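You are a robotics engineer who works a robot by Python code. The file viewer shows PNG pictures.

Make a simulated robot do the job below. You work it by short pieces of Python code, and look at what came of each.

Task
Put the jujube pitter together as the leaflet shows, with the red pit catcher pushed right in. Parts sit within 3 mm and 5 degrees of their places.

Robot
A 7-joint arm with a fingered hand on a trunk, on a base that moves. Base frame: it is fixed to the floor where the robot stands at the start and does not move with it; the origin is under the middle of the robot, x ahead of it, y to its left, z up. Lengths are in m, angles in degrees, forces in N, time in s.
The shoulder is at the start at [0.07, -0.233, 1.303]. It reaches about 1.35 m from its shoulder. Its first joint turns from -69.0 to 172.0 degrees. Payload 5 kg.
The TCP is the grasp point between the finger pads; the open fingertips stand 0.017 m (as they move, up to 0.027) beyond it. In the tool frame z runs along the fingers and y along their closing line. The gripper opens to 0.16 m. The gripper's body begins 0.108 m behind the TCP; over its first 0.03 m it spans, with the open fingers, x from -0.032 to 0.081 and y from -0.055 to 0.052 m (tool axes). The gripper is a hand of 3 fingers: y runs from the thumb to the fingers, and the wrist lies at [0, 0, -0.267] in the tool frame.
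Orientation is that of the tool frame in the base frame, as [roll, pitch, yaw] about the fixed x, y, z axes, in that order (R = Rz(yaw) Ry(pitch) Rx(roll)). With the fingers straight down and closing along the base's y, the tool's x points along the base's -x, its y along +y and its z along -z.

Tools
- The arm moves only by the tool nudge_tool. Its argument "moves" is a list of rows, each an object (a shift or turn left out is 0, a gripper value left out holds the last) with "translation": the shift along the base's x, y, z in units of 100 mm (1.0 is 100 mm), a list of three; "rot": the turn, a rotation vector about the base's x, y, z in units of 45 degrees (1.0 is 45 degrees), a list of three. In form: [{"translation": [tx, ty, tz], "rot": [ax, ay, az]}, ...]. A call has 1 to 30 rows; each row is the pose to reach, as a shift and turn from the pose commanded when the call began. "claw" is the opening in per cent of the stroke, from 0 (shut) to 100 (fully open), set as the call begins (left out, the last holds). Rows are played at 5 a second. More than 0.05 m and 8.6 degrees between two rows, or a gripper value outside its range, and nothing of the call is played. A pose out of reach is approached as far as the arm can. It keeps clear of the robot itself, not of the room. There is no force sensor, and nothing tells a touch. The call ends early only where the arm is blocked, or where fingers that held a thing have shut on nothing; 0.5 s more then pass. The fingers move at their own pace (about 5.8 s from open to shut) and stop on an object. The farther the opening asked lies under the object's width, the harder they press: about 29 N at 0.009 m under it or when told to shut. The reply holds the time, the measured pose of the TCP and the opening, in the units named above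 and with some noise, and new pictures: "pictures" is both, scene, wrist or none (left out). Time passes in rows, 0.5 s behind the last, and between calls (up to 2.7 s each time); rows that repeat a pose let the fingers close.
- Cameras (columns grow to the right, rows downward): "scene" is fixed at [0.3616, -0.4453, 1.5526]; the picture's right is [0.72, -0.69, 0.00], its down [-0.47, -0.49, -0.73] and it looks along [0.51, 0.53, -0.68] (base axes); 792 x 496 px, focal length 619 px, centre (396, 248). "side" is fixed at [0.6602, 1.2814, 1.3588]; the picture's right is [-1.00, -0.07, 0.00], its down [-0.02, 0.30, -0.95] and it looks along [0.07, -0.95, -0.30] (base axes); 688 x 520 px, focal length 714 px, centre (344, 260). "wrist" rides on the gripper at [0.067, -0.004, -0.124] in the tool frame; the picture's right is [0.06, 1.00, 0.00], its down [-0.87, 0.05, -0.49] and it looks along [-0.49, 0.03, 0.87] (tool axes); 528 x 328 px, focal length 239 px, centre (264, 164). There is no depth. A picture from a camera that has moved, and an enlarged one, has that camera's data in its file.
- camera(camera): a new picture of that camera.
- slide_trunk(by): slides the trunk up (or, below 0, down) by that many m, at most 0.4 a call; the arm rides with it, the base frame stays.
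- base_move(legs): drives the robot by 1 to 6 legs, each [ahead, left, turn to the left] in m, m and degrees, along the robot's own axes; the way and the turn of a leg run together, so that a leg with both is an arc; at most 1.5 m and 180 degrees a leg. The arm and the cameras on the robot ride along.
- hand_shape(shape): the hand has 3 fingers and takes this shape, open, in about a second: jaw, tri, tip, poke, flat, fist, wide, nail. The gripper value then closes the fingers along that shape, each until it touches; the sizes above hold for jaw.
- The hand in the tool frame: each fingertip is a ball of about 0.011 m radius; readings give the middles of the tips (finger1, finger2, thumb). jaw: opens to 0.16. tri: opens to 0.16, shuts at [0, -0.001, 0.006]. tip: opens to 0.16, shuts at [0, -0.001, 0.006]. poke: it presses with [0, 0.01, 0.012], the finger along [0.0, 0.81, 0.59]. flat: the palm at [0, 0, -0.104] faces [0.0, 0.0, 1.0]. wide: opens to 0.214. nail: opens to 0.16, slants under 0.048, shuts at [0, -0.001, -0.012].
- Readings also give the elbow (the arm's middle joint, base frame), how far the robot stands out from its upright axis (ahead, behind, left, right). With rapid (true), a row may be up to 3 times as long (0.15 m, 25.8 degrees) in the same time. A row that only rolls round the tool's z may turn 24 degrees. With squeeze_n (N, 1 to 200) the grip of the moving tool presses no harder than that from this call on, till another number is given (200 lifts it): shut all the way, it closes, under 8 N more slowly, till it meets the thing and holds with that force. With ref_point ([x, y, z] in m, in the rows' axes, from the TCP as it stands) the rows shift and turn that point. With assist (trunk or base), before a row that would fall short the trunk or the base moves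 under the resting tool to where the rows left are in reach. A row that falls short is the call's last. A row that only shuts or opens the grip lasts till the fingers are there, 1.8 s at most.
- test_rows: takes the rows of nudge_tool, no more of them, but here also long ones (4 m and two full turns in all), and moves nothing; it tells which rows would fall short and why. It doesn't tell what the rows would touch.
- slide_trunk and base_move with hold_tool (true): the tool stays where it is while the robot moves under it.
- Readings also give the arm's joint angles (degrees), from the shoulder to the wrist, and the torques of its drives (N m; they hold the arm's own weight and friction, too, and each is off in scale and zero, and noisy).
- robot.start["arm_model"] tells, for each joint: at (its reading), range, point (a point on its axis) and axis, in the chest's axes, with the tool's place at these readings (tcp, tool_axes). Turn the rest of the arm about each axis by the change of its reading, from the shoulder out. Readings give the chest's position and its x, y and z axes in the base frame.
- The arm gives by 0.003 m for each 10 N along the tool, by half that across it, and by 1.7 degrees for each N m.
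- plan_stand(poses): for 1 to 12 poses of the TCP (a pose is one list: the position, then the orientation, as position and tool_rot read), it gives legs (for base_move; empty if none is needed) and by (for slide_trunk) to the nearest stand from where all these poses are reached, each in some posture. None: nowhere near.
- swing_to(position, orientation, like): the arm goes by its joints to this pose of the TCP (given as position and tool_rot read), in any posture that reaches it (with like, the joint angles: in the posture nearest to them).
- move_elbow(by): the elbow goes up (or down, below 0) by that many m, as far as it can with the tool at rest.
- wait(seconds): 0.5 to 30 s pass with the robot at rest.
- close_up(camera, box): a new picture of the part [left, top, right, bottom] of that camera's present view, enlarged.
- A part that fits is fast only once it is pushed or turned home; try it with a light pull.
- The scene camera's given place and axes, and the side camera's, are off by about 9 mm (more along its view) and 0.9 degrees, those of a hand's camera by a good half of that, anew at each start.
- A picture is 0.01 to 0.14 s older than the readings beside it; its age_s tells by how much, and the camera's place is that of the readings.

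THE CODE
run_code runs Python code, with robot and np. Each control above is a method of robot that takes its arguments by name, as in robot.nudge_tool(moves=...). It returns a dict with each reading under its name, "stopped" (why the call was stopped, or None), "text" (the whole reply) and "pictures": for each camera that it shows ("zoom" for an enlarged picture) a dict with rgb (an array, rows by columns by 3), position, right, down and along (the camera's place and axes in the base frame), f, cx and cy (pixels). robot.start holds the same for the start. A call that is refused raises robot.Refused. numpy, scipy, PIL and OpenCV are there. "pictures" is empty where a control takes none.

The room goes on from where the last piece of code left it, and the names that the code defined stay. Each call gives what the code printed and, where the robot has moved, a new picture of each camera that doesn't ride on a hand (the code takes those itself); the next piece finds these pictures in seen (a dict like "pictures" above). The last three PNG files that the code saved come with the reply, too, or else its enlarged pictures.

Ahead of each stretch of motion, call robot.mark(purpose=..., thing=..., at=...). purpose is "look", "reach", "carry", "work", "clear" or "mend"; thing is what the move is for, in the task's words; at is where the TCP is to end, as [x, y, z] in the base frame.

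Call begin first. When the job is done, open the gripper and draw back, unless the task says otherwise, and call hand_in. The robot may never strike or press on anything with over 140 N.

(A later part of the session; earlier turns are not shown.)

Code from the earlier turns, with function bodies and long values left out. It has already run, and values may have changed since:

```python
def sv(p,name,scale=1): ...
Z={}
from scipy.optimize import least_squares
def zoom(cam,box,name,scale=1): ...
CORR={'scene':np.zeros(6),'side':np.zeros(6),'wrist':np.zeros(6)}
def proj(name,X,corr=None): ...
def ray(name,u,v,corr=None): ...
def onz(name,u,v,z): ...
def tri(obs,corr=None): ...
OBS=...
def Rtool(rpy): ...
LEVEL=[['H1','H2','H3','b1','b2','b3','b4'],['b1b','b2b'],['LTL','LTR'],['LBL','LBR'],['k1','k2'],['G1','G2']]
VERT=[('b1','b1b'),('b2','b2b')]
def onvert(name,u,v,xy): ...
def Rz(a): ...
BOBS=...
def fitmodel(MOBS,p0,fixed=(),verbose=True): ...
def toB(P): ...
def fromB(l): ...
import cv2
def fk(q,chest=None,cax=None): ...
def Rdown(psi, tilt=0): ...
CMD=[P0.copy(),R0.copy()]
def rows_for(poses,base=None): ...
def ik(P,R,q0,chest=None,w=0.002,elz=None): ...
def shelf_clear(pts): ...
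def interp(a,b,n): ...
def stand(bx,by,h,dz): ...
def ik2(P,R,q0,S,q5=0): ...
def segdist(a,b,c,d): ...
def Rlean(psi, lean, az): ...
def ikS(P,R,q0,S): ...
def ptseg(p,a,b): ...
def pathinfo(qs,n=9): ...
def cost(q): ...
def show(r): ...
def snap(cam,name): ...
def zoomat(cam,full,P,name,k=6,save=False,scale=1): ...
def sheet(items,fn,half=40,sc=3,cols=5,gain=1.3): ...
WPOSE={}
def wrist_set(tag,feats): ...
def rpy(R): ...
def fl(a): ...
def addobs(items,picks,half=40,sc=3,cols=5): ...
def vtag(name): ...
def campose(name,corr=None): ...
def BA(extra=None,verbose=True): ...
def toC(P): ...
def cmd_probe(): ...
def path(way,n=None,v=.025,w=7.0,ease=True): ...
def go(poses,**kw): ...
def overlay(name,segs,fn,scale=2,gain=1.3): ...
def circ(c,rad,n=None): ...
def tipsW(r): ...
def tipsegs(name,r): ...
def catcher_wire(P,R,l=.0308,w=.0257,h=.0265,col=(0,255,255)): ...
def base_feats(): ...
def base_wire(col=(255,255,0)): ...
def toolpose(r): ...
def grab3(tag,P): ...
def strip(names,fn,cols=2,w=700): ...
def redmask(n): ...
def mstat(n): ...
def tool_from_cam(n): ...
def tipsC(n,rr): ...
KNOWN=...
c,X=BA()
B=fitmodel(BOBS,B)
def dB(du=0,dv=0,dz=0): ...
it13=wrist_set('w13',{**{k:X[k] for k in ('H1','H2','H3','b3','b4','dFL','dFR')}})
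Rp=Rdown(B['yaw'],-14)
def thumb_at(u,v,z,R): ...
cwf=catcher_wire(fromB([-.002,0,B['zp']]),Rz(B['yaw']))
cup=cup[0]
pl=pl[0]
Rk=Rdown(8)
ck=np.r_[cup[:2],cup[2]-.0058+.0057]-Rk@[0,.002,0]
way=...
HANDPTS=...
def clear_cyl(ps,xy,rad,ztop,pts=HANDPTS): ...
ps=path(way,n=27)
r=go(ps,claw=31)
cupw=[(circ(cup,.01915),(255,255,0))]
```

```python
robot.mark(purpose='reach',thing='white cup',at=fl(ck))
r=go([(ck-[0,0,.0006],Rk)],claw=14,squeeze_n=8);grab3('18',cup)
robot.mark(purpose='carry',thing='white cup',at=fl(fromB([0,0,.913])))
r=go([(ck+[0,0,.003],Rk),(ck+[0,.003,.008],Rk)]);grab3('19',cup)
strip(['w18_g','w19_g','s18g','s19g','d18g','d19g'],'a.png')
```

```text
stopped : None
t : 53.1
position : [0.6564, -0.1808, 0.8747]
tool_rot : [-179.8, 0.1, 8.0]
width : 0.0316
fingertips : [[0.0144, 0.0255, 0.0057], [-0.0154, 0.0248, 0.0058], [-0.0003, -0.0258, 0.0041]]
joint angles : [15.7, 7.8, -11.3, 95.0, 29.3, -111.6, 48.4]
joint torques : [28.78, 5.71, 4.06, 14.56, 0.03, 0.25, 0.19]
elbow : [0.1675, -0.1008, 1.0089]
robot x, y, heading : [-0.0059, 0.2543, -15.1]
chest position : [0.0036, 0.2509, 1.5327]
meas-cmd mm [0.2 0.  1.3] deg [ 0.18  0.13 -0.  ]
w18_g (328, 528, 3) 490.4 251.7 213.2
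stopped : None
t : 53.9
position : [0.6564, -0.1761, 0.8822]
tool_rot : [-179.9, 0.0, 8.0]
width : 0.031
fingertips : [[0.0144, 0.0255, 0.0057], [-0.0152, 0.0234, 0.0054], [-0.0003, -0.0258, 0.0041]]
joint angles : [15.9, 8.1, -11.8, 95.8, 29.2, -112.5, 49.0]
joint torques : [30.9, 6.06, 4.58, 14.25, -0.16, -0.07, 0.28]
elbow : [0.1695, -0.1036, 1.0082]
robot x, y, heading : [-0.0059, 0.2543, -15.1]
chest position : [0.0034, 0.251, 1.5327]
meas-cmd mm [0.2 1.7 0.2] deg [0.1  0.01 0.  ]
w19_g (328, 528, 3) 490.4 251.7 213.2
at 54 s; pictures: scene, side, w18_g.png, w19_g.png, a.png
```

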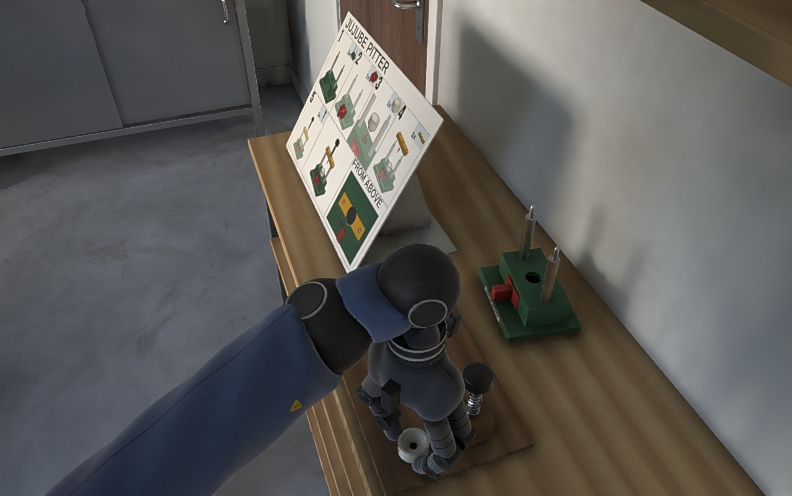

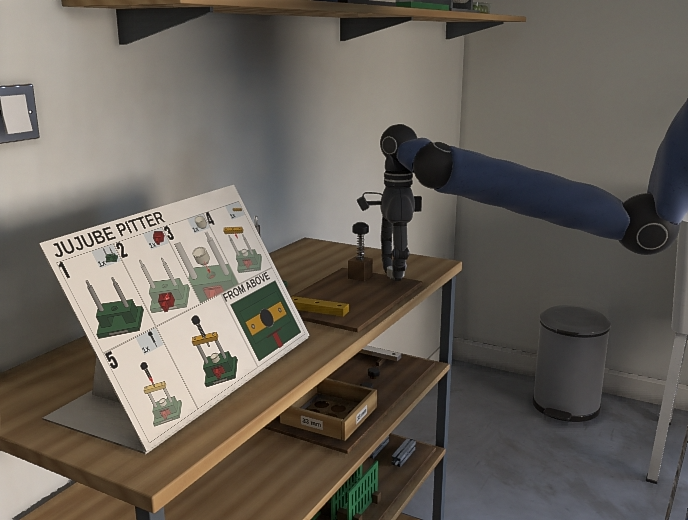

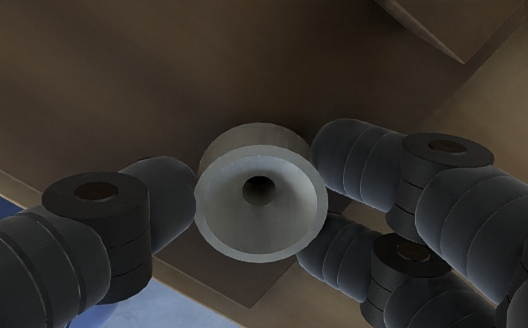

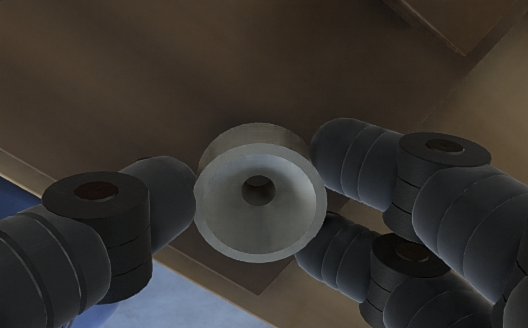

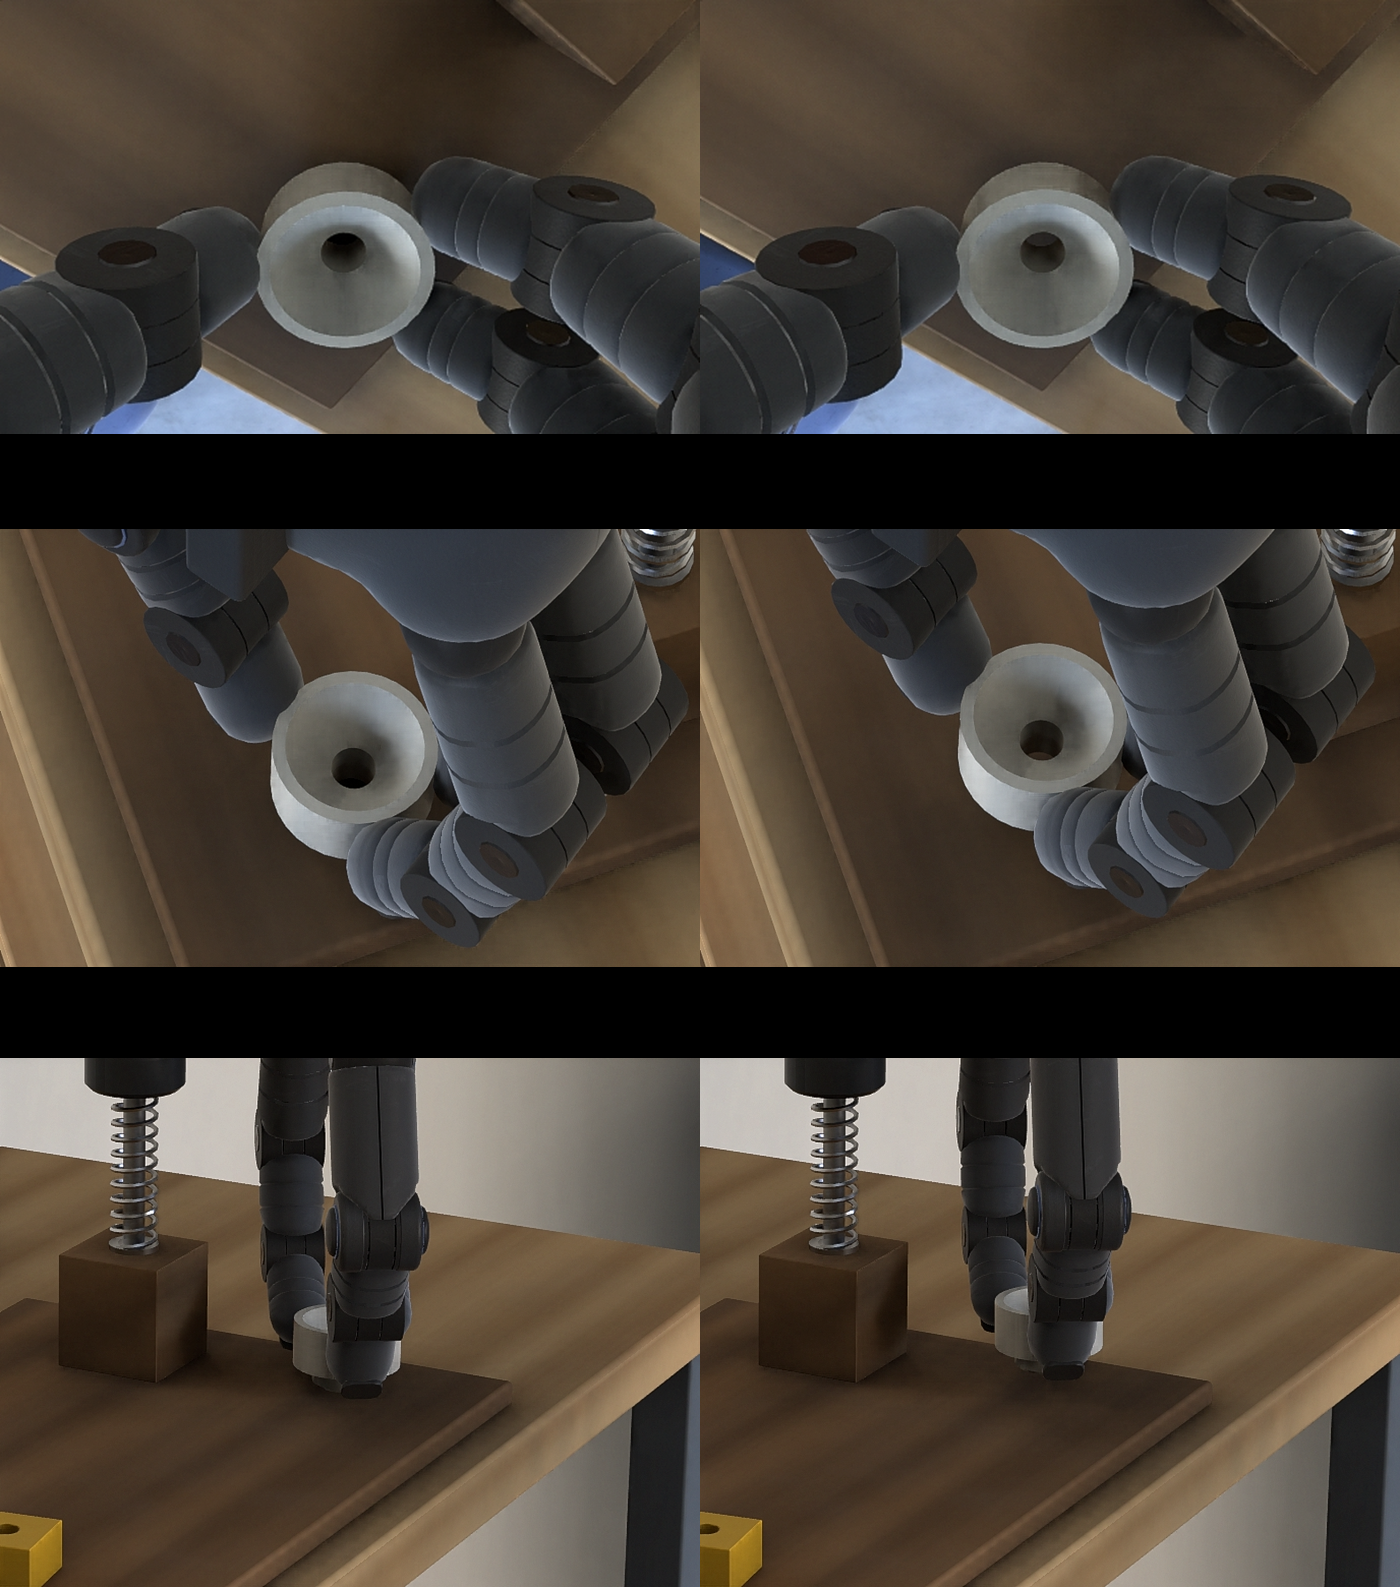

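```python
Rv=Rdown(B['yaw']+90)
hov=fromB([-.0028,0,.9225])
way=[(np.array([.666,-.125,.892]),Rdown(12)),(np.array([.745,-.088,.90]),Rdown(28)),(fromB([-.145,-.025,.918]),Rdown(48)),(fromB([-.085,0,.926]),Rv),(fromB([-.03,0,.926]),Rv),(hov,Rv)]
ps=path(way,n=30)
print(robot.test_rows(moves=rows_for(ps[:-1]+[(hov-[0,0,.013],Rv)]))['text'])
print('knob',clear_cyl(ps,pl,.0185,.975),'postL',clear_cyl(ps,fromB([0,.046,0]),.008,.998),'postR',clear_cyl(ps,fromB([0,-.046,0]),.008,.998))
def clear_leaf(ps): return min(ptseg(p+R@q,X['LTR'],X['LBR'])-rr for p,R in ps for q,rr in HANDPTS)
print('leaflet',clear_leaf(ps))
robot.mark(purpose='carry',thing='white cup',at=fl(hov-[0,0,.01]))
r=go(ps)
snap('wrist','w20');WPOSE['w20']=r;overlay('w20',base_wire(),'a.png')
zoom('wrist',[160,60,380,220],'w20_g');zoom('wrist',[200,105,332,187],'w20_h',2)
zoomat('scene','s6',fromB([0,0,.905]),'s20g',k=6);overlay('s20g',base_wire(),'b.png',1.7,1.5)
```

```text
every row is in reach
fingertips at the last pose, as now bent (base frame): [[1.005, -0.121, 0.903], [0.987, -0.145, 0.903], [0.954, -0.104, 0.905]]
knob (np.float64(0.0102), 5, [0.015, 0.066, -0.05]) postL (np.float64(0.0078), 24, [0.015, 0.056, -0.012]) postR (np.float64(0.0104), 25, [-0.015, 0.042, 0.006])
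leaflet 0.046486357267931766
stopped : None
t : 60.4
position : [0.9757, -0.1188, 0.9213]
tool_rot : [-179.7, 0.0, 56.1]
width : 0.0307
fingertips : [[0.0154, 0.0248, 0.0058], [-0.0152, 0.0234, 0.0054], [-0.0003, -0.0258, 0.0041]]
joint angles : [49.7, -6.1, -5.8, 43.5, 7.7, -93.4, 19.5]
joint torques : [51.45, -2.92, 2.12, 14.29, -0.1, 0.1, 0.37]
elbow : [0.4562, -0.0423, 1.2014]
robot x, y, heading : [-0.0059, 0.2543, -15.1]
chest position : [0.0071, 0.2517, 1.5326]
meas-cmd mm [ 0.3  0.7 -1.2] deg [ 0.17  0.25 -0.07]
w20_g (328, 528, 3) 490.4 251.7 213.2
w20_h (328, 528, 3) 957.0 256.0 236.0
at 60 s; pictures: scene, side, w20_g.png, w20_h.png, b.png
```

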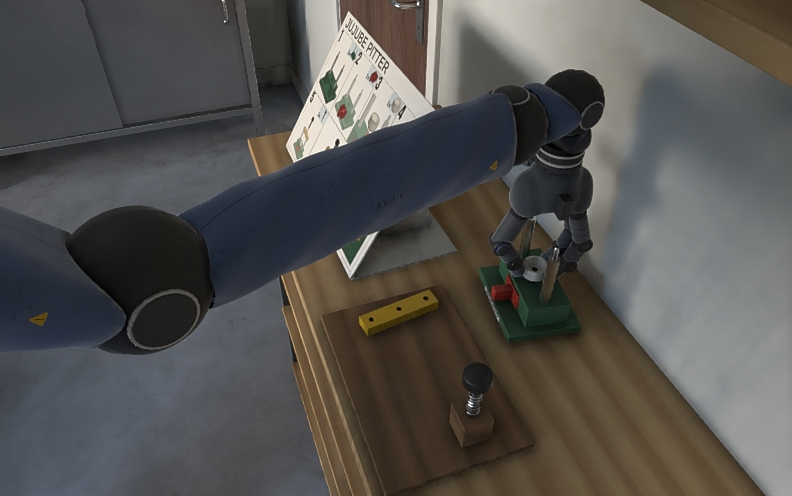

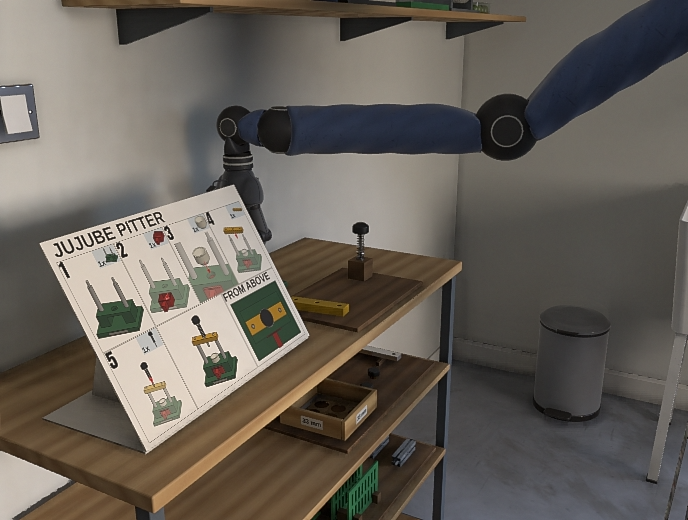

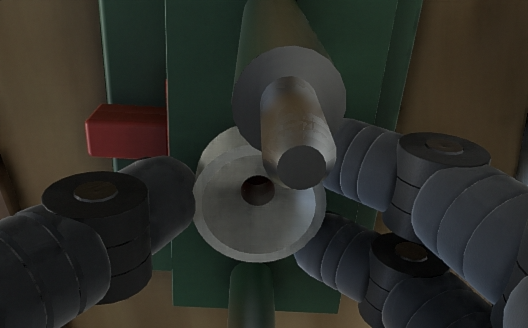

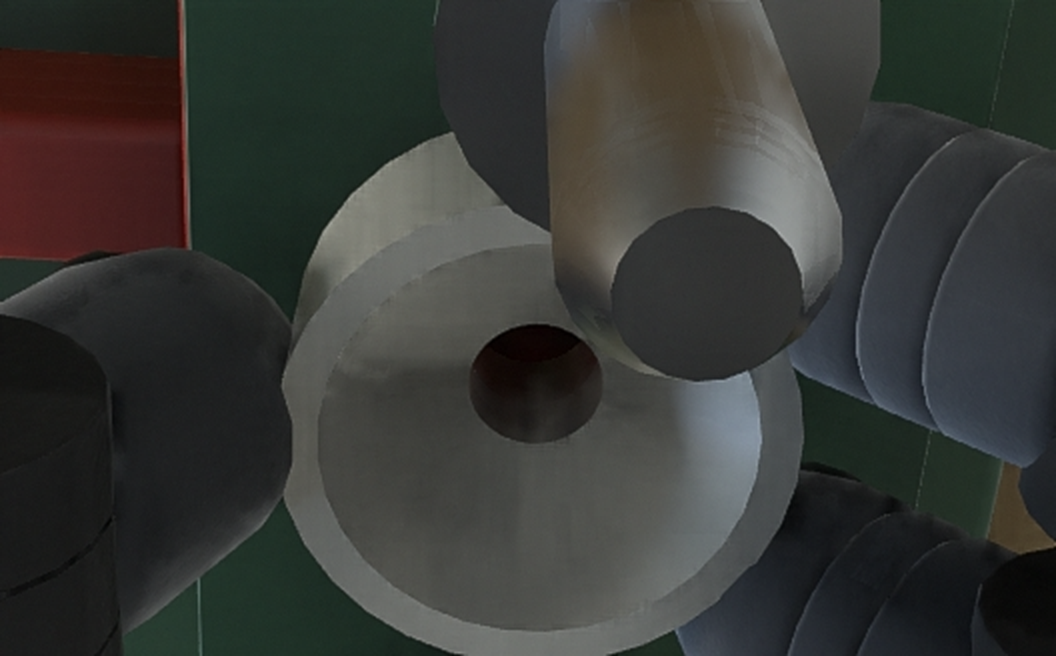

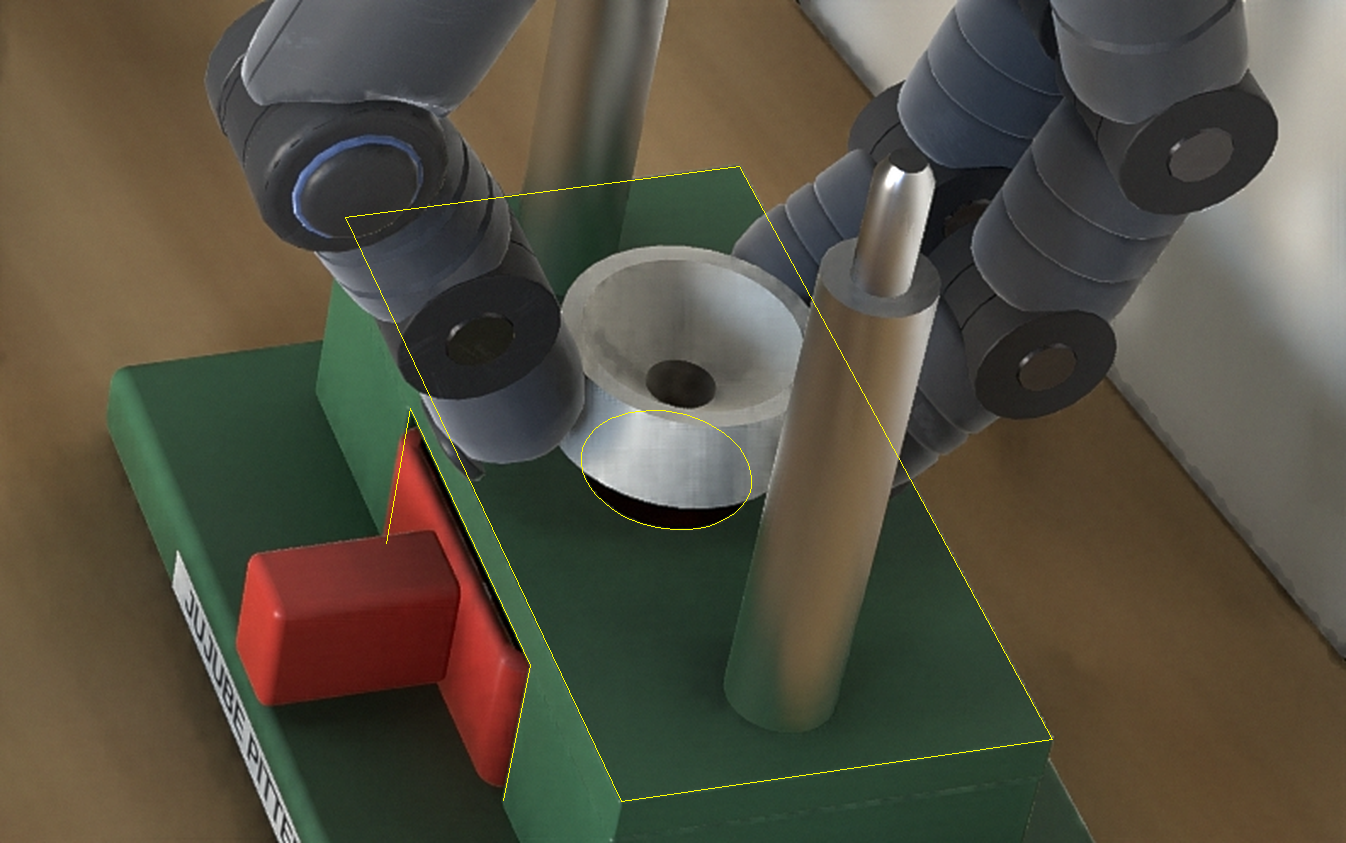

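```python
OBS['pinL']=[('s_b1',755/2,97/2),('w20_h',708/2,294/2)]
OBS['dBR']=[('s_b2',1274/2,510/2)];OBS['dBL']=[('s_b1',847/2,603/2)]
OBS['pinR']=[o for o in OBS['pinR'] if o[0]!='s_base']+[('s_b1',1045/2,597/2)]
bf=base_feats()
it20=wrist_set('w20',{k:bf[k] for k in ('dFL','dFR','dBL','dBR','pinR')})
sheet(it20+it13,'sh.png')
```

```text
at 60 s; pictures: sh.png
```

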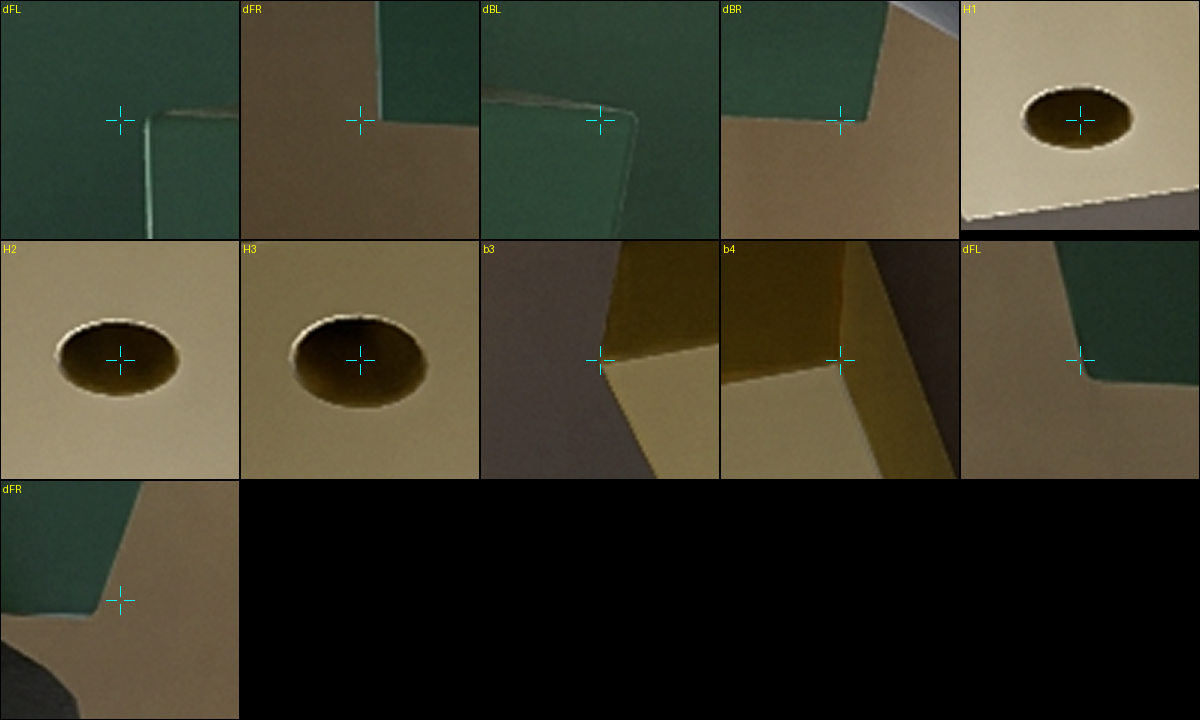

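```python
addobs(it20+it13,[(146,114),(380,121),(637,113),(867,123),(1078,117),(119,357),(360,361),(602,367),(838,364),(1086,380),(96,616)])
LEVEL[-1]=['dFL','dFR','dBL','dBR'];LEVEL.append(['pinL','pinR'])
import inspect
def BA(verbose=True,sp_=.0008):
    names=[k for k in OBS if len(OBS[k])>1]; X0=np.array([tri(OBS[k])[0] for k in names])
    tags=sorted({vtag(o[0]) for k in names for o in OBS[k]}-{None}); cams=['scene','side','wrist']+tags; n=6*len(cams)
    def unpack(x): return {k:x[6*i:6*i+6] for i,k in enumerate(cams)},dict(zip(names,x[n:].reshape(-1,3)))
    def res(x):
        c,X=unpack(x); r=[]
        for k in names:
            for nm,u,v in OBS[k]: r+=list((proj(nm,X[k],c)-[u,v])/(0.8))
        for P,(nm,u,v),s in KNOWN:
            d=np.linalg.norm(P-Z[nm]['position']); r+=list((proj(nm,P,c)-[u,v])*d/Z[nm]['f']/s/1.5)
        for g in LEVEL:
            z=np.array([X[k][2] for k in g if k in X]); r+=list((z-z.mean())/0.0002)
        for a,b in VERT: r+=list((X[a]-X[b])[:2]/0.0002)
        for k,s in (('scene',1),('side',1),('wrist',.55)):
            r+=list(c[k][:3]/(np.array([.005,.005,.008])*s))+list(c[k][3:]/(np.radians(.6)*s))
        for k in tags: r+=list(c[k][:3]/sp_)+list(c[k][3:]/np.radians(.1))
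        return np.array(r)
    x0=np.r_[np.concatenate([CORR.get(k,np.zeros(6)) for k in cams]),X0.ravel()]
    s=least_squares(res,x0,loss='soft_l1',f_scale=2,x_scale=0.001,max_nfev=20)
    c,X=unpack(s.x)
    if verbose:
        for k in c: print(k,np.round(c[k][:3]*1000,2),np.round(np.degrees(c[k][3:]),3))
        print('max res',{k:round(float(max(np.abs(proj(nm,X[k],c)-[u,v]).max() for nm,u,v in OBS[k])),1) for k in names})
    return c,X
c,X=BA();CORR.update(c)
BOBS+=[(lambda p:[0,p['s'],p['zpin']],'w20_h',708/2,294/2)]
for k,f in (('dFL',lambda p:[-p['d'],p['w'],p['zd']]),('dFR',lambda p:[-p['d'],-p['w'],p['zd']]),('dBL',lambda p:[p['d2'],p['w'],p['zd']]),('dBR',lambda p:[p['d2'],-p['w'],p['zd']])):
    BOBS+=[(f,)+o for o in OBS[k] if o[0][0]=='w']
B=fitmodel(BOBS,B)
for nm,a,b in [('bore',(536,383),(681,384)),('rim',(540,445),(688,335))]:
    P,e=tri([('w20_h',a[0]/2,a[1]/2),('s20g',b[0]/1.7,b[1]/1.7)]);print(nm,toB(P),e)
print(toB(CMD[0]))
P=tri([('w20_h',536/2,383/2),('s20g',681/1.7,384/1.7)])[0]
Pr=tri([('w20_h',540/2,452/2),('s20g',688/1.7,335/1.7)])[0]
overlay('w20_h',[(circ([P[0],P[1],Pr[2]],.01915),(255,255,0))],'a.png');overlay('s20g',[(circ([P[0],P[1],Pr[2]],.01915),(255,255,0))],'b.png',1.7)
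```

```text
scene [-1.66 -0.95 -1.73] [0.921 0.915 0.403]
side [ 2.59  0.4  -1.86] [-0.061 -0.133  0.148]
wrist [ 0.04 -2.01  2.  ] [-0.445  0.173  0.185]
w0 [-0.35 -0.35 -0.6 ] [ 0.008 -0.002 -0.018]
w1 [ 0.73 -0.21  0.5 ] [0.005 0.07  0.014]
w12 [-0.34 -0.17  0.18] [ 0.006  0.003 -0.047]
w13 [ 0.21 -0.57 -0.99] [-0.022  0.004  0.024]
w2 [-0.08  1.2   0.6 ] [-0.025 -0.036 -0.001]
w20 [-1.18 -0.14  0.73] [-0.003 -0.025  0.032]
w3 [ 0.11 -0.09  0.54] [0.018 0.002 0.095]
w4 [ 0.   -0.7  -0.43] [ 0.074 -0.021  0.022]
w5 [-0.15  0.53 -0.18] [-0.019 -0.024 -0.049]
w6 [ 1.04  0.52 -0.34] [-0.077  0.049 -0.052]
max res {'H1': 0.8, 'H2': 1.0, 'H3': 0.8, 'b1': 1.0, 'b2': 1.1, 'b1b': 0.6, 'b2b': 0.5, 'b3': 1.0, 'b4': 2.0, 'k1': 1.5, 'k2': 1.0, 'LTL': 0.5, 'LTR': 0.4, 'LBL': 0.4, 'LBR': 1.7, 'G1': 0.5, 'G2': 0.8, 'G3': 0.7, 'G4': 0.4, 'F1': 0.3, 'pinR': 0.4, 'k1b': 0.3, 'dFL': 0.9, 'dFR': 0.3, 'pinL': 0.4, 'dBR': 0.4, 'dBL': 0.3}
{'x': 0.978, 'y': -0.1209, 'yaw': -33.8052, 's': 0.046, 'zpin': 0.9978, 'zsh': 0.9767, 'd': 0.0295, 'd2': 0.035, 'w': 0.0617, 'zd': 0.8954, 'zp': 0.8582, 't': 0.0272, 'zt': 0.8872}
[ 0.4  0.1 -0.7 -0.2 -0.5 -0.2 -0.2 -0.  -0.7 -0.2 -0.9  0.6 -0.3  0.4 -0.  -0.6  0.5 -0.4  0.3 -0.2 -1.7 -0.5  0.   0.2 -1.2  0.2 -0.7  0.3 -0.4
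  0.2  0.2 -0.4 -1.   0.3  0.4 -0.2  0.3 -0.5  0.2 -0.   0.4 -0.1  0.3  0.1  0.3  0.5  0.2  0.3  0.7 -0.2  0.2  0.  -0.3 -0.5]
bore [-0.0006 -0.0001  0.9132] [0. 0.]
rim [-0.0007  0.0001  0.923 ] [0.0003 0.0003]
[-0.0029 -0.0002  0.9225]
at 60 s; pictures: a.png, b.png
```

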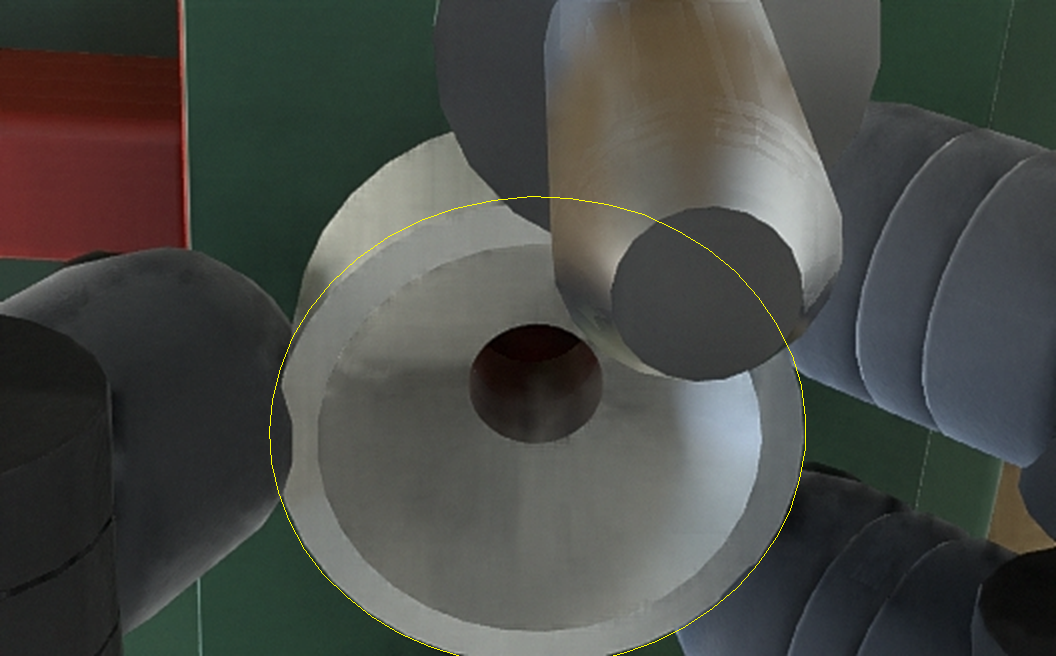

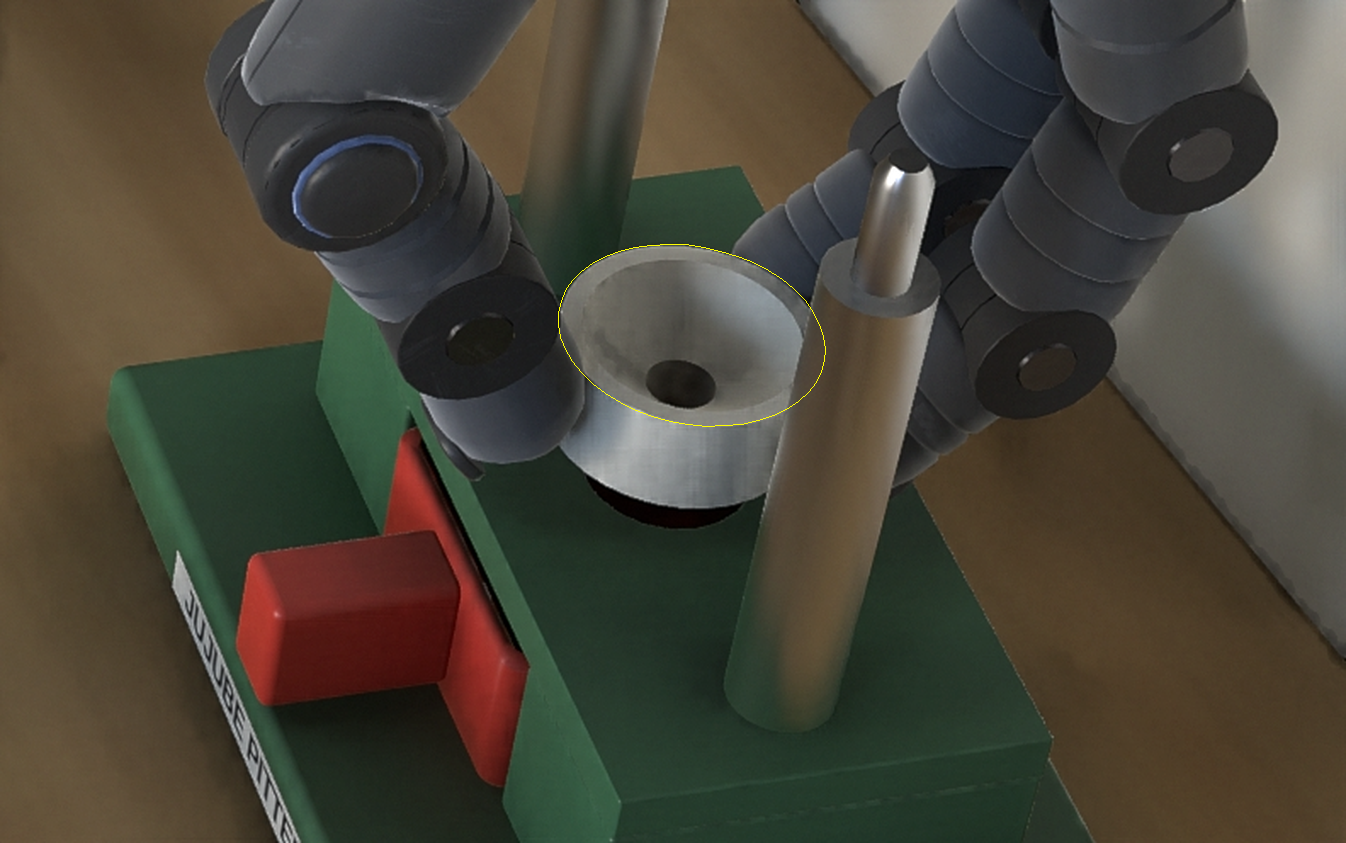

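```python
p0=CMD[0].copy()
ps=[(p0+dB(.0006,0,-d),Rv) for d in (.001,.0028,.005,.007,.0084,.0092)]
robot.mark(purpose='carry',thing='white cup',at=fl(ps[-1][0]))
r=go(ps)
zoom('wrist',[160,60,380,220],'w21_g')
seat=[(circ(fromB([0,0,B['zd']+.0162]),.0189),(255,255,0))]
zoomat('scene','s6',fromB([0,0,.905]),'s21g',k=6);overlay('s21g',base_wire()[:1]+seat,'b.png',1.7,1.5)
strip(['w20_g','w21_g'],'a.png')
```

```text
stopped : None
t : 62.0
position : [0.9765, -0.1184, 0.9138]
tool_rot : [-179.9, 0.2, 56.1]
width : 0.0307
fingertips : [[0.0154, 0.0248, 0.0058], [-0.0152, 0.0234, 0.0054], [-0.0003, -0.0258, 0.0041]]
joint angles : [49.7, -6.1, -5.8, 42.5, 7.7, -92.2, 19.6]
joint torques : [51.49, -3.33, 1.13, 14.12, -0.4, 0.14, 0.22]
elbow : [0.4564, -0.0414, 1.2006]
robot x, y, heading : [-0.0059, 0.2543, -15.1]
chest position : [0.007, 0.2517, 1.5327]
meas-cmd mm [0.6 1.4 0.5] deg [-0.11  0.19 -0.07]
w21_g (328, 528, 3) 490.4 251.7 213.2
at 62 s; pictures: scene, side, w21_g.png, b.png, a.png
```

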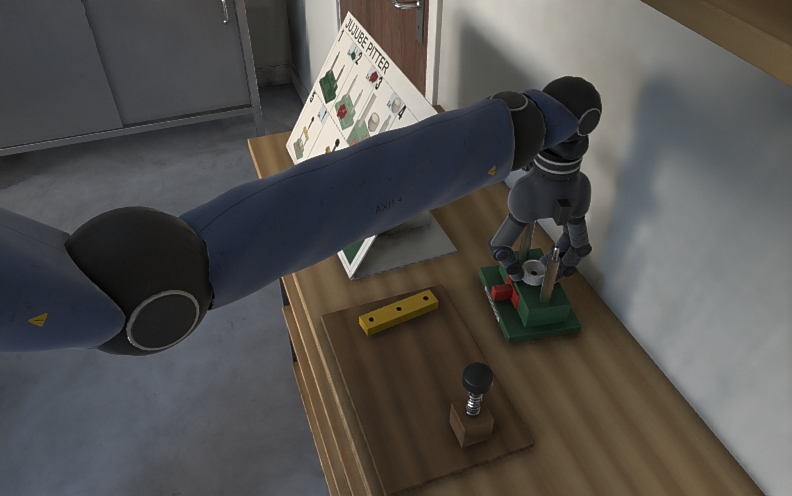

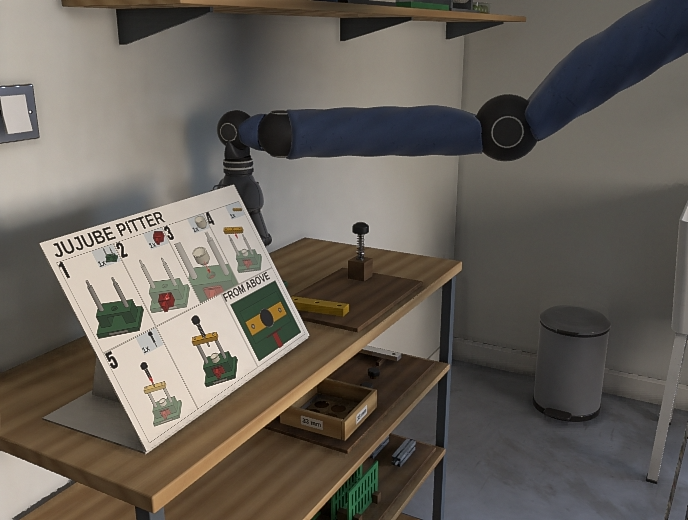

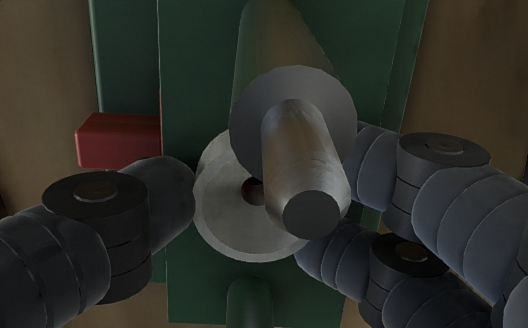

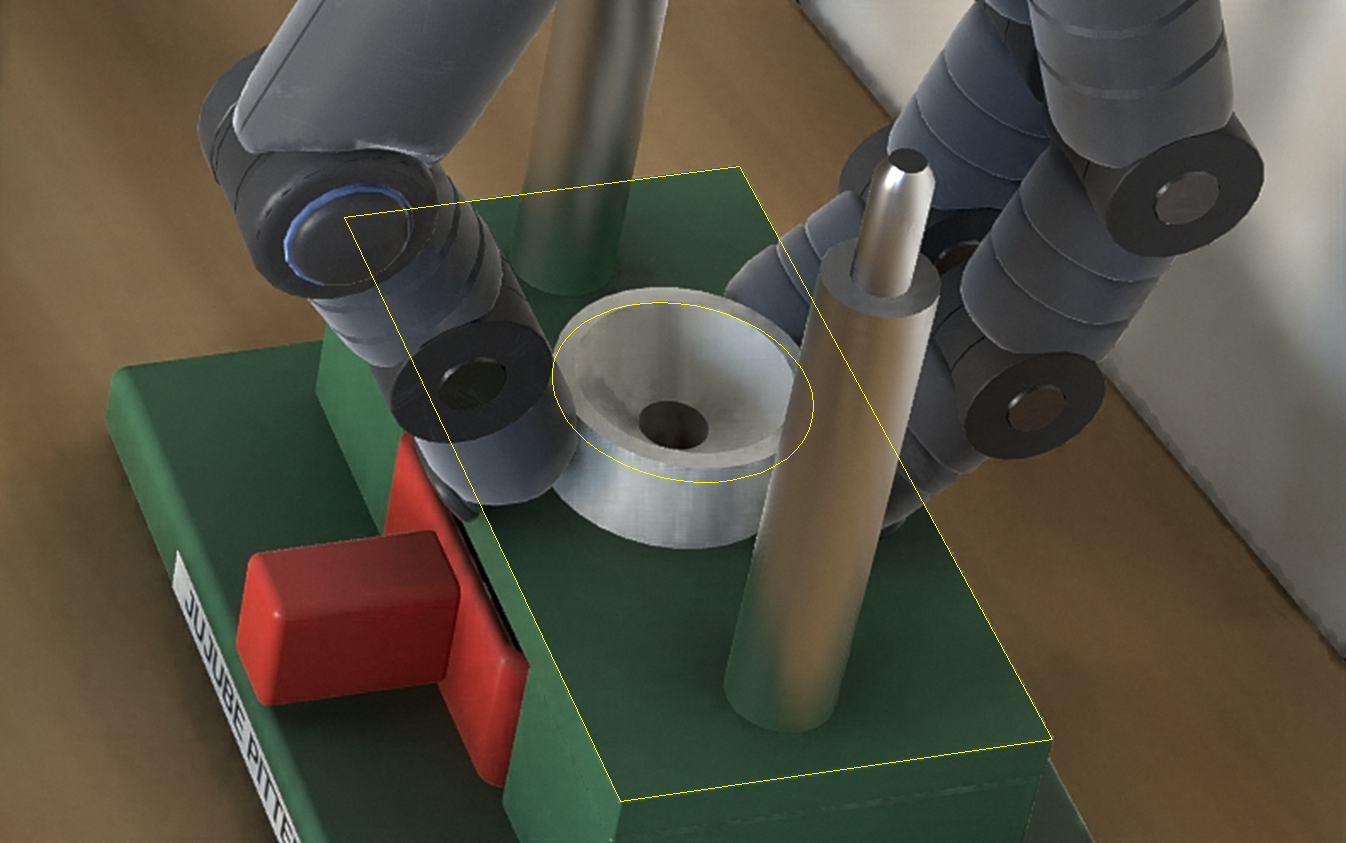

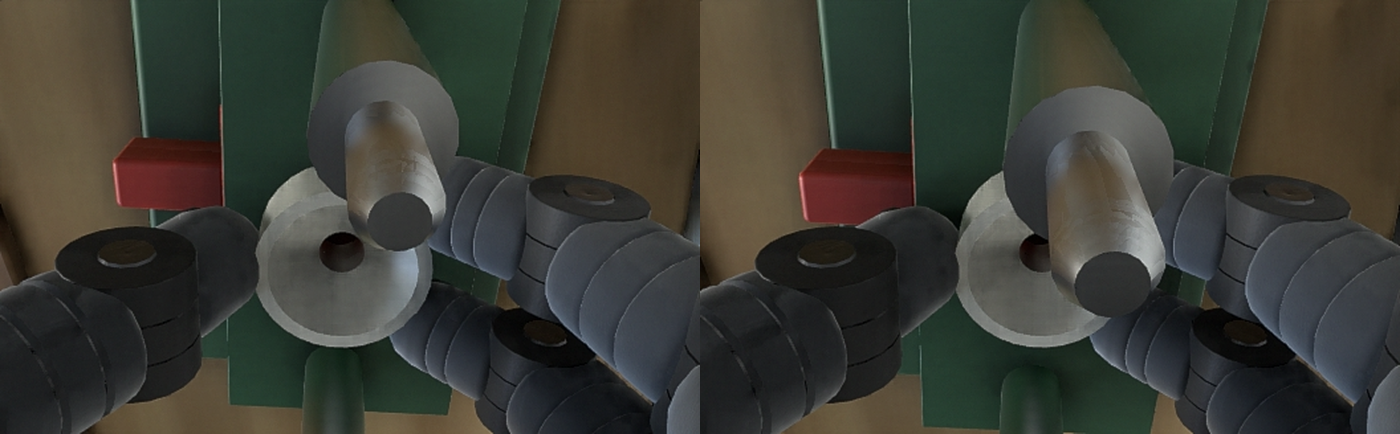

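```python
print('nails',tri([('d6r',718/2,404/2),('s6r',712/2,345/2)]),tri([('d6r',535/2,402/2),('s6r',905/2,183/2)]),tool_from_cam('w6')[0])
p1=CMD[0]-[0,0,.0014]
robot.mark(purpose='carry',thing='white cup',at=fl(p1))
r=go([(p1,Rv)]);zoom('wrist',[160,60,380,220],'w22_g');zoomat('scene','s6',fromB([0,0,.905]),'s22g',k=6)
def shift(a,b,box):
    g=lambda n:cv2.GaussianBlur(cv2.cvtColor(np.asarray(Z[n]['rgb']).astype(np.uint8),cv2.COLOR_RGB2GRAY).astype(np.float32),(0,0),1)
    l,t,rr,bb=box;W=np.float32([[1,0,l],[0,1,t]])
    cc,W=cv2.findTransformECC(g(a)[t:bb,l:rr],g(b),W,cv2.MOTION_TRANSLATION,(3,100,1e-6));return np.round(W[:,2]-[l,t],2),round(cc,3)
print('finger joint in wrist',shift('w20_g','w22_g',(395,125,495,190)),'thumb',shift('w20_g','w22_g',(45,170,150,240)),'cup in scene',shift('s21g','s22g',(360,215,440,280)))
robot.mark(purpose='clear',thing='white cup',at=fl(p1+[0,0,.025]))
r=go([(p1,Rv),(p1,Rv),(p1+[0,0,.002],Rv),(p1+[0,0,.008],Rv),(p1+[0,0,.017],Rv),(p1+[0,0,.025],Rv)],claw=28)
zoomat('scene','s6',fromB([0,0,.905]),'s23g',k=6);overlay('s23g',base_wire()[:1]+seat+[(circ(fromB([0,0,B['zd']]),.0189),(0,255,255))],'b.png',1.7,1.5)
snap('wrist','w23');zoom('wrist',[160,30,380,190],'w23_g',2)
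```

```text
nails (array([ 0.7574, -0.0747,  0.8869]), array([0.0017, 0.0017])) (array([ 0.7892, -0.074 ,  0.8873]), array([0.0007, 0.0007])) [ 0.7698 -0.0785  0.9069]
stopped : None
t : 62.5
position : [0.9769, -0.1187, 0.9136]
tool_rot : [-180.0, 0.3, 56.1]
width : 0.0307
fingertips : [[0.0154, 0.0248, 0.0058], [-0.0152, 0.0234, 0.0054], [-0.0003, -0.0258, 0.0041]]
joint angles : [49.8, -6.1, -5.8, 42.3, 7.7, -92.1, 19.6]
joint torques : [49.75, -3.41, 1.63, 14.85, -0.18, 0.51, 0.12]
elbow : [0.4571, -0.0435, 1.2033]
robot x, y, heading : [-0.0059, 0.2543, -15.1]
chest position : [0.0068, 0.2519, 1.5327]
meas-cmd mm [1.  1.1 1.7] deg [-0.25  0.17 -0.07]
w22_g (328, 528, 3) 490.4 251.7 213.2
finger joint in wrist (array([0.03, 0.01]), 0.994) thumb (array([ 0.16, -0.01]), 0.993) cup in scene (array([ 0.01, -0.81]), 0.997)
stopped : None
t : 64.9
position : [0.9752, -0.1206, 0.9372]
tool_rot : [-180.0, 0.2, 56.1]
width : 0.0456
fingertips : [[0.015, 0.0326, 0.0071], [-0.0157, 0.0324, 0.0059], [0.0002, -0.0341, 0.0054]]
joint angles : [49.6, -5.9, -6.1, 45.2, 7.9, -94.8, 19.5]
joint torques : [51.9, -1.65, 2.35, 15.53, -0.12, 0.24, 0.23]
elbow : [0.4535, -0.0435, 1.2006]
robot x, y, heading : [-0.0059, 0.2543, -15.1]
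chest position : [0.0069, 0.2518, 1.5327]
meas-cmd mm [-0.7 -0.8  0.3] deg [-0.17  0.11 -0.07]
w23_g (328, 528, 3) 490.4 251.7 274.7
at 65 s; pictures: scene, side, w22_g.png, b.png, w23_g.png
```

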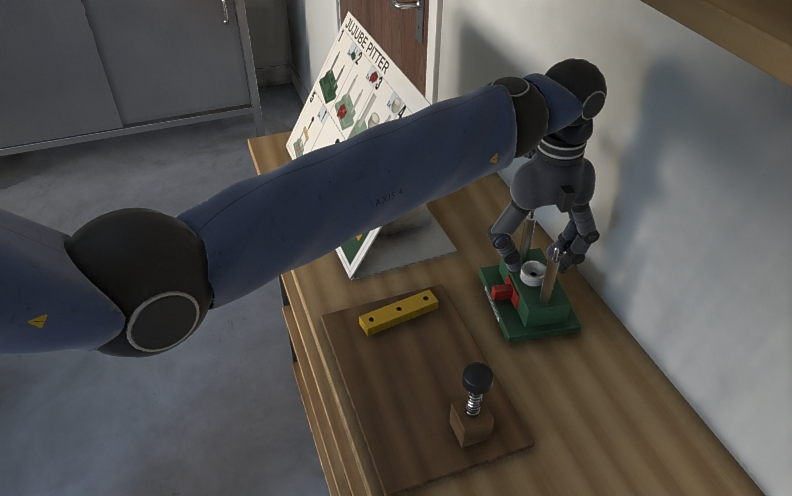

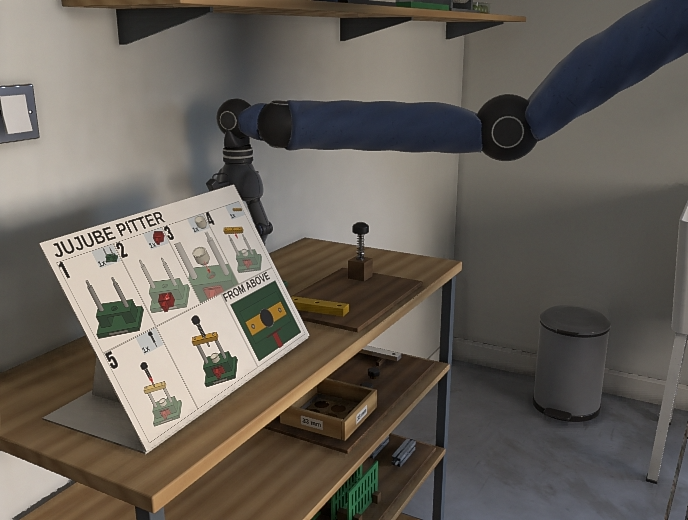

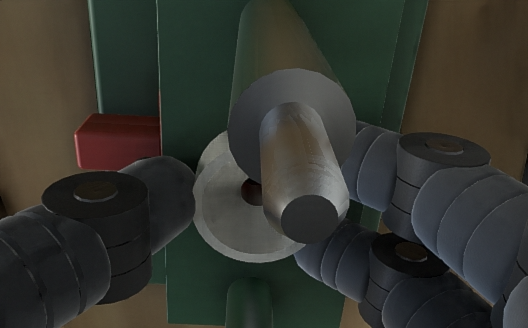

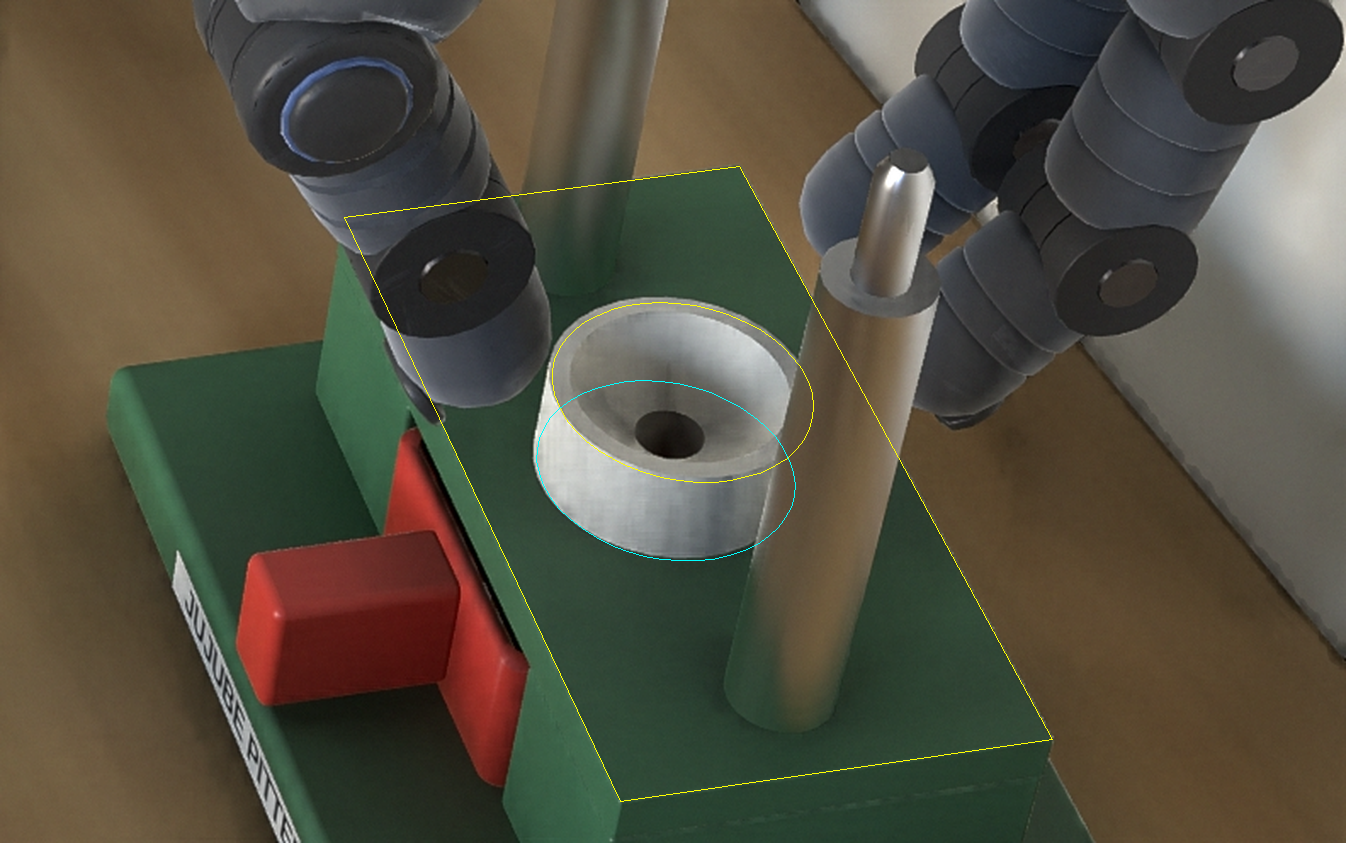

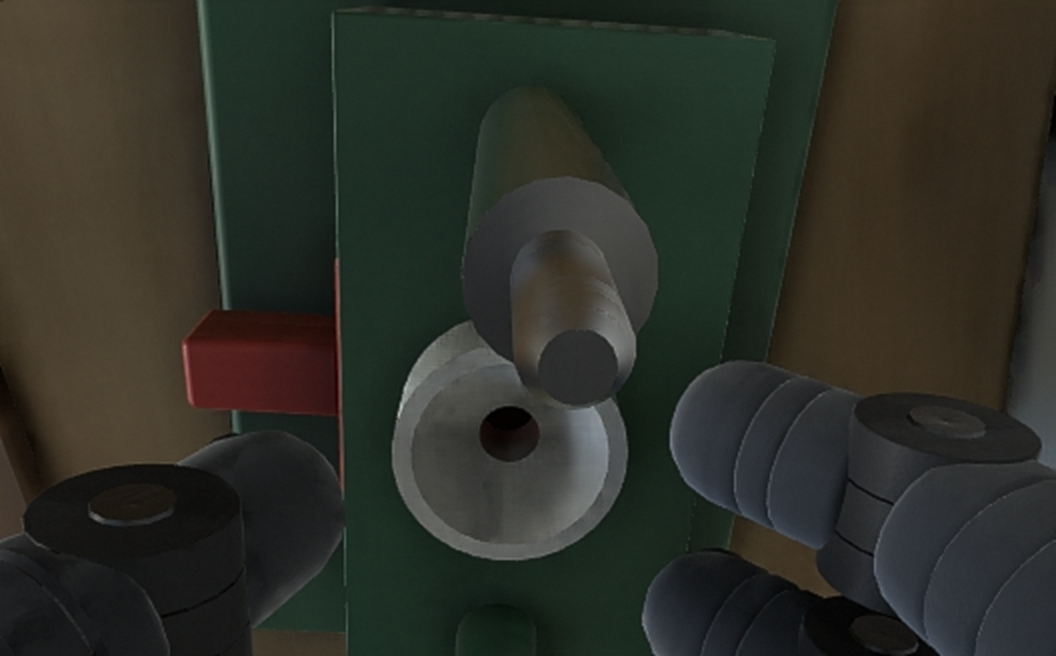

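```python
bar=(X['H1']+X['H2']+X['H3'])/3;dv_=X['H3']-X['H1'];byaw=np.degrees(np.arctan2(dv_[1],dv_[0]));print(bar,byaw,X['b1b'])
Rr=Rdown(byaw);bk=np.r_[bar[:2],.8690]+Rr@[0,.0003,0]
way=[(fromB([-.05,0,.938]),Rv),(fromB([-.105,-.003,.932]),Rdown(46)),(np.array([.83,-.028,.908]),Rdown(0)),(bk+[0,-.002,.022],Rr),(bk,Rr)]
ps=path(way,n=27)
print(robot.test_rows(moves=rows_for(ps))['text'])
print('postL',clear_cyl(ps,fromB([0,.046,0]),.008,.998),'postR',clear_cyl(ps,fromB([0,-.046,0]),.008,.998),'cup',clear_cyl(ps,fromB([0,0,0]),.019,.912),'leaflet',clear_leaf(ps))
print([round(clear_leaf([p]),3) for p in ps])
print('stand foot corner',onz('S0',457,251,.847))
```

```text
[ 0.8079 -0.0053  0.8662] -16.98564124903672 [0.7546 0.0253 0.8508]
every row is in reach
fingertips at the last pose, as now bent (base frame): [[0.813, -0.041, 0.862], [0.784, -0.032, 0.863], [0.818, 0.029, 0.864]]
postL (np.float64(0.0098), 2, [0.015, 0.042, 0.006]) postR (np.float64(0.0059), 4, [-0.015, 0.066, -0.05]) cup (np.float64(0.0065), 3, [-0.015, 0.042, 0.006]) leaflet 0.025166950300894157
[np.float64(0.107), np.float64(0.095), np.float64(0.083), np.float64(0.073), np.float64(0.065), np.float64(0.058), np.float64(0.052), np.float64(0.049), np.float64(0.048), np.float64(0.049), np.float64(0.049), np.float64(0.051), np.float64(0.053), np.float64(0.055), np.float64(0.058), np.float64(0.058), np.float64(0.054), np.float64(0.051), np.float64(0.047), np.float64(0.044), np.float64(0.041), np.float64(0.039), np.float64(0.036), np.float64(0.032), np.float64(0.028), np.float64(0.026), np.float64(0.025)]
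stand foot corner [0.9835 0.0318 0.847 ]
at 65 s; pictures: scene, side
```

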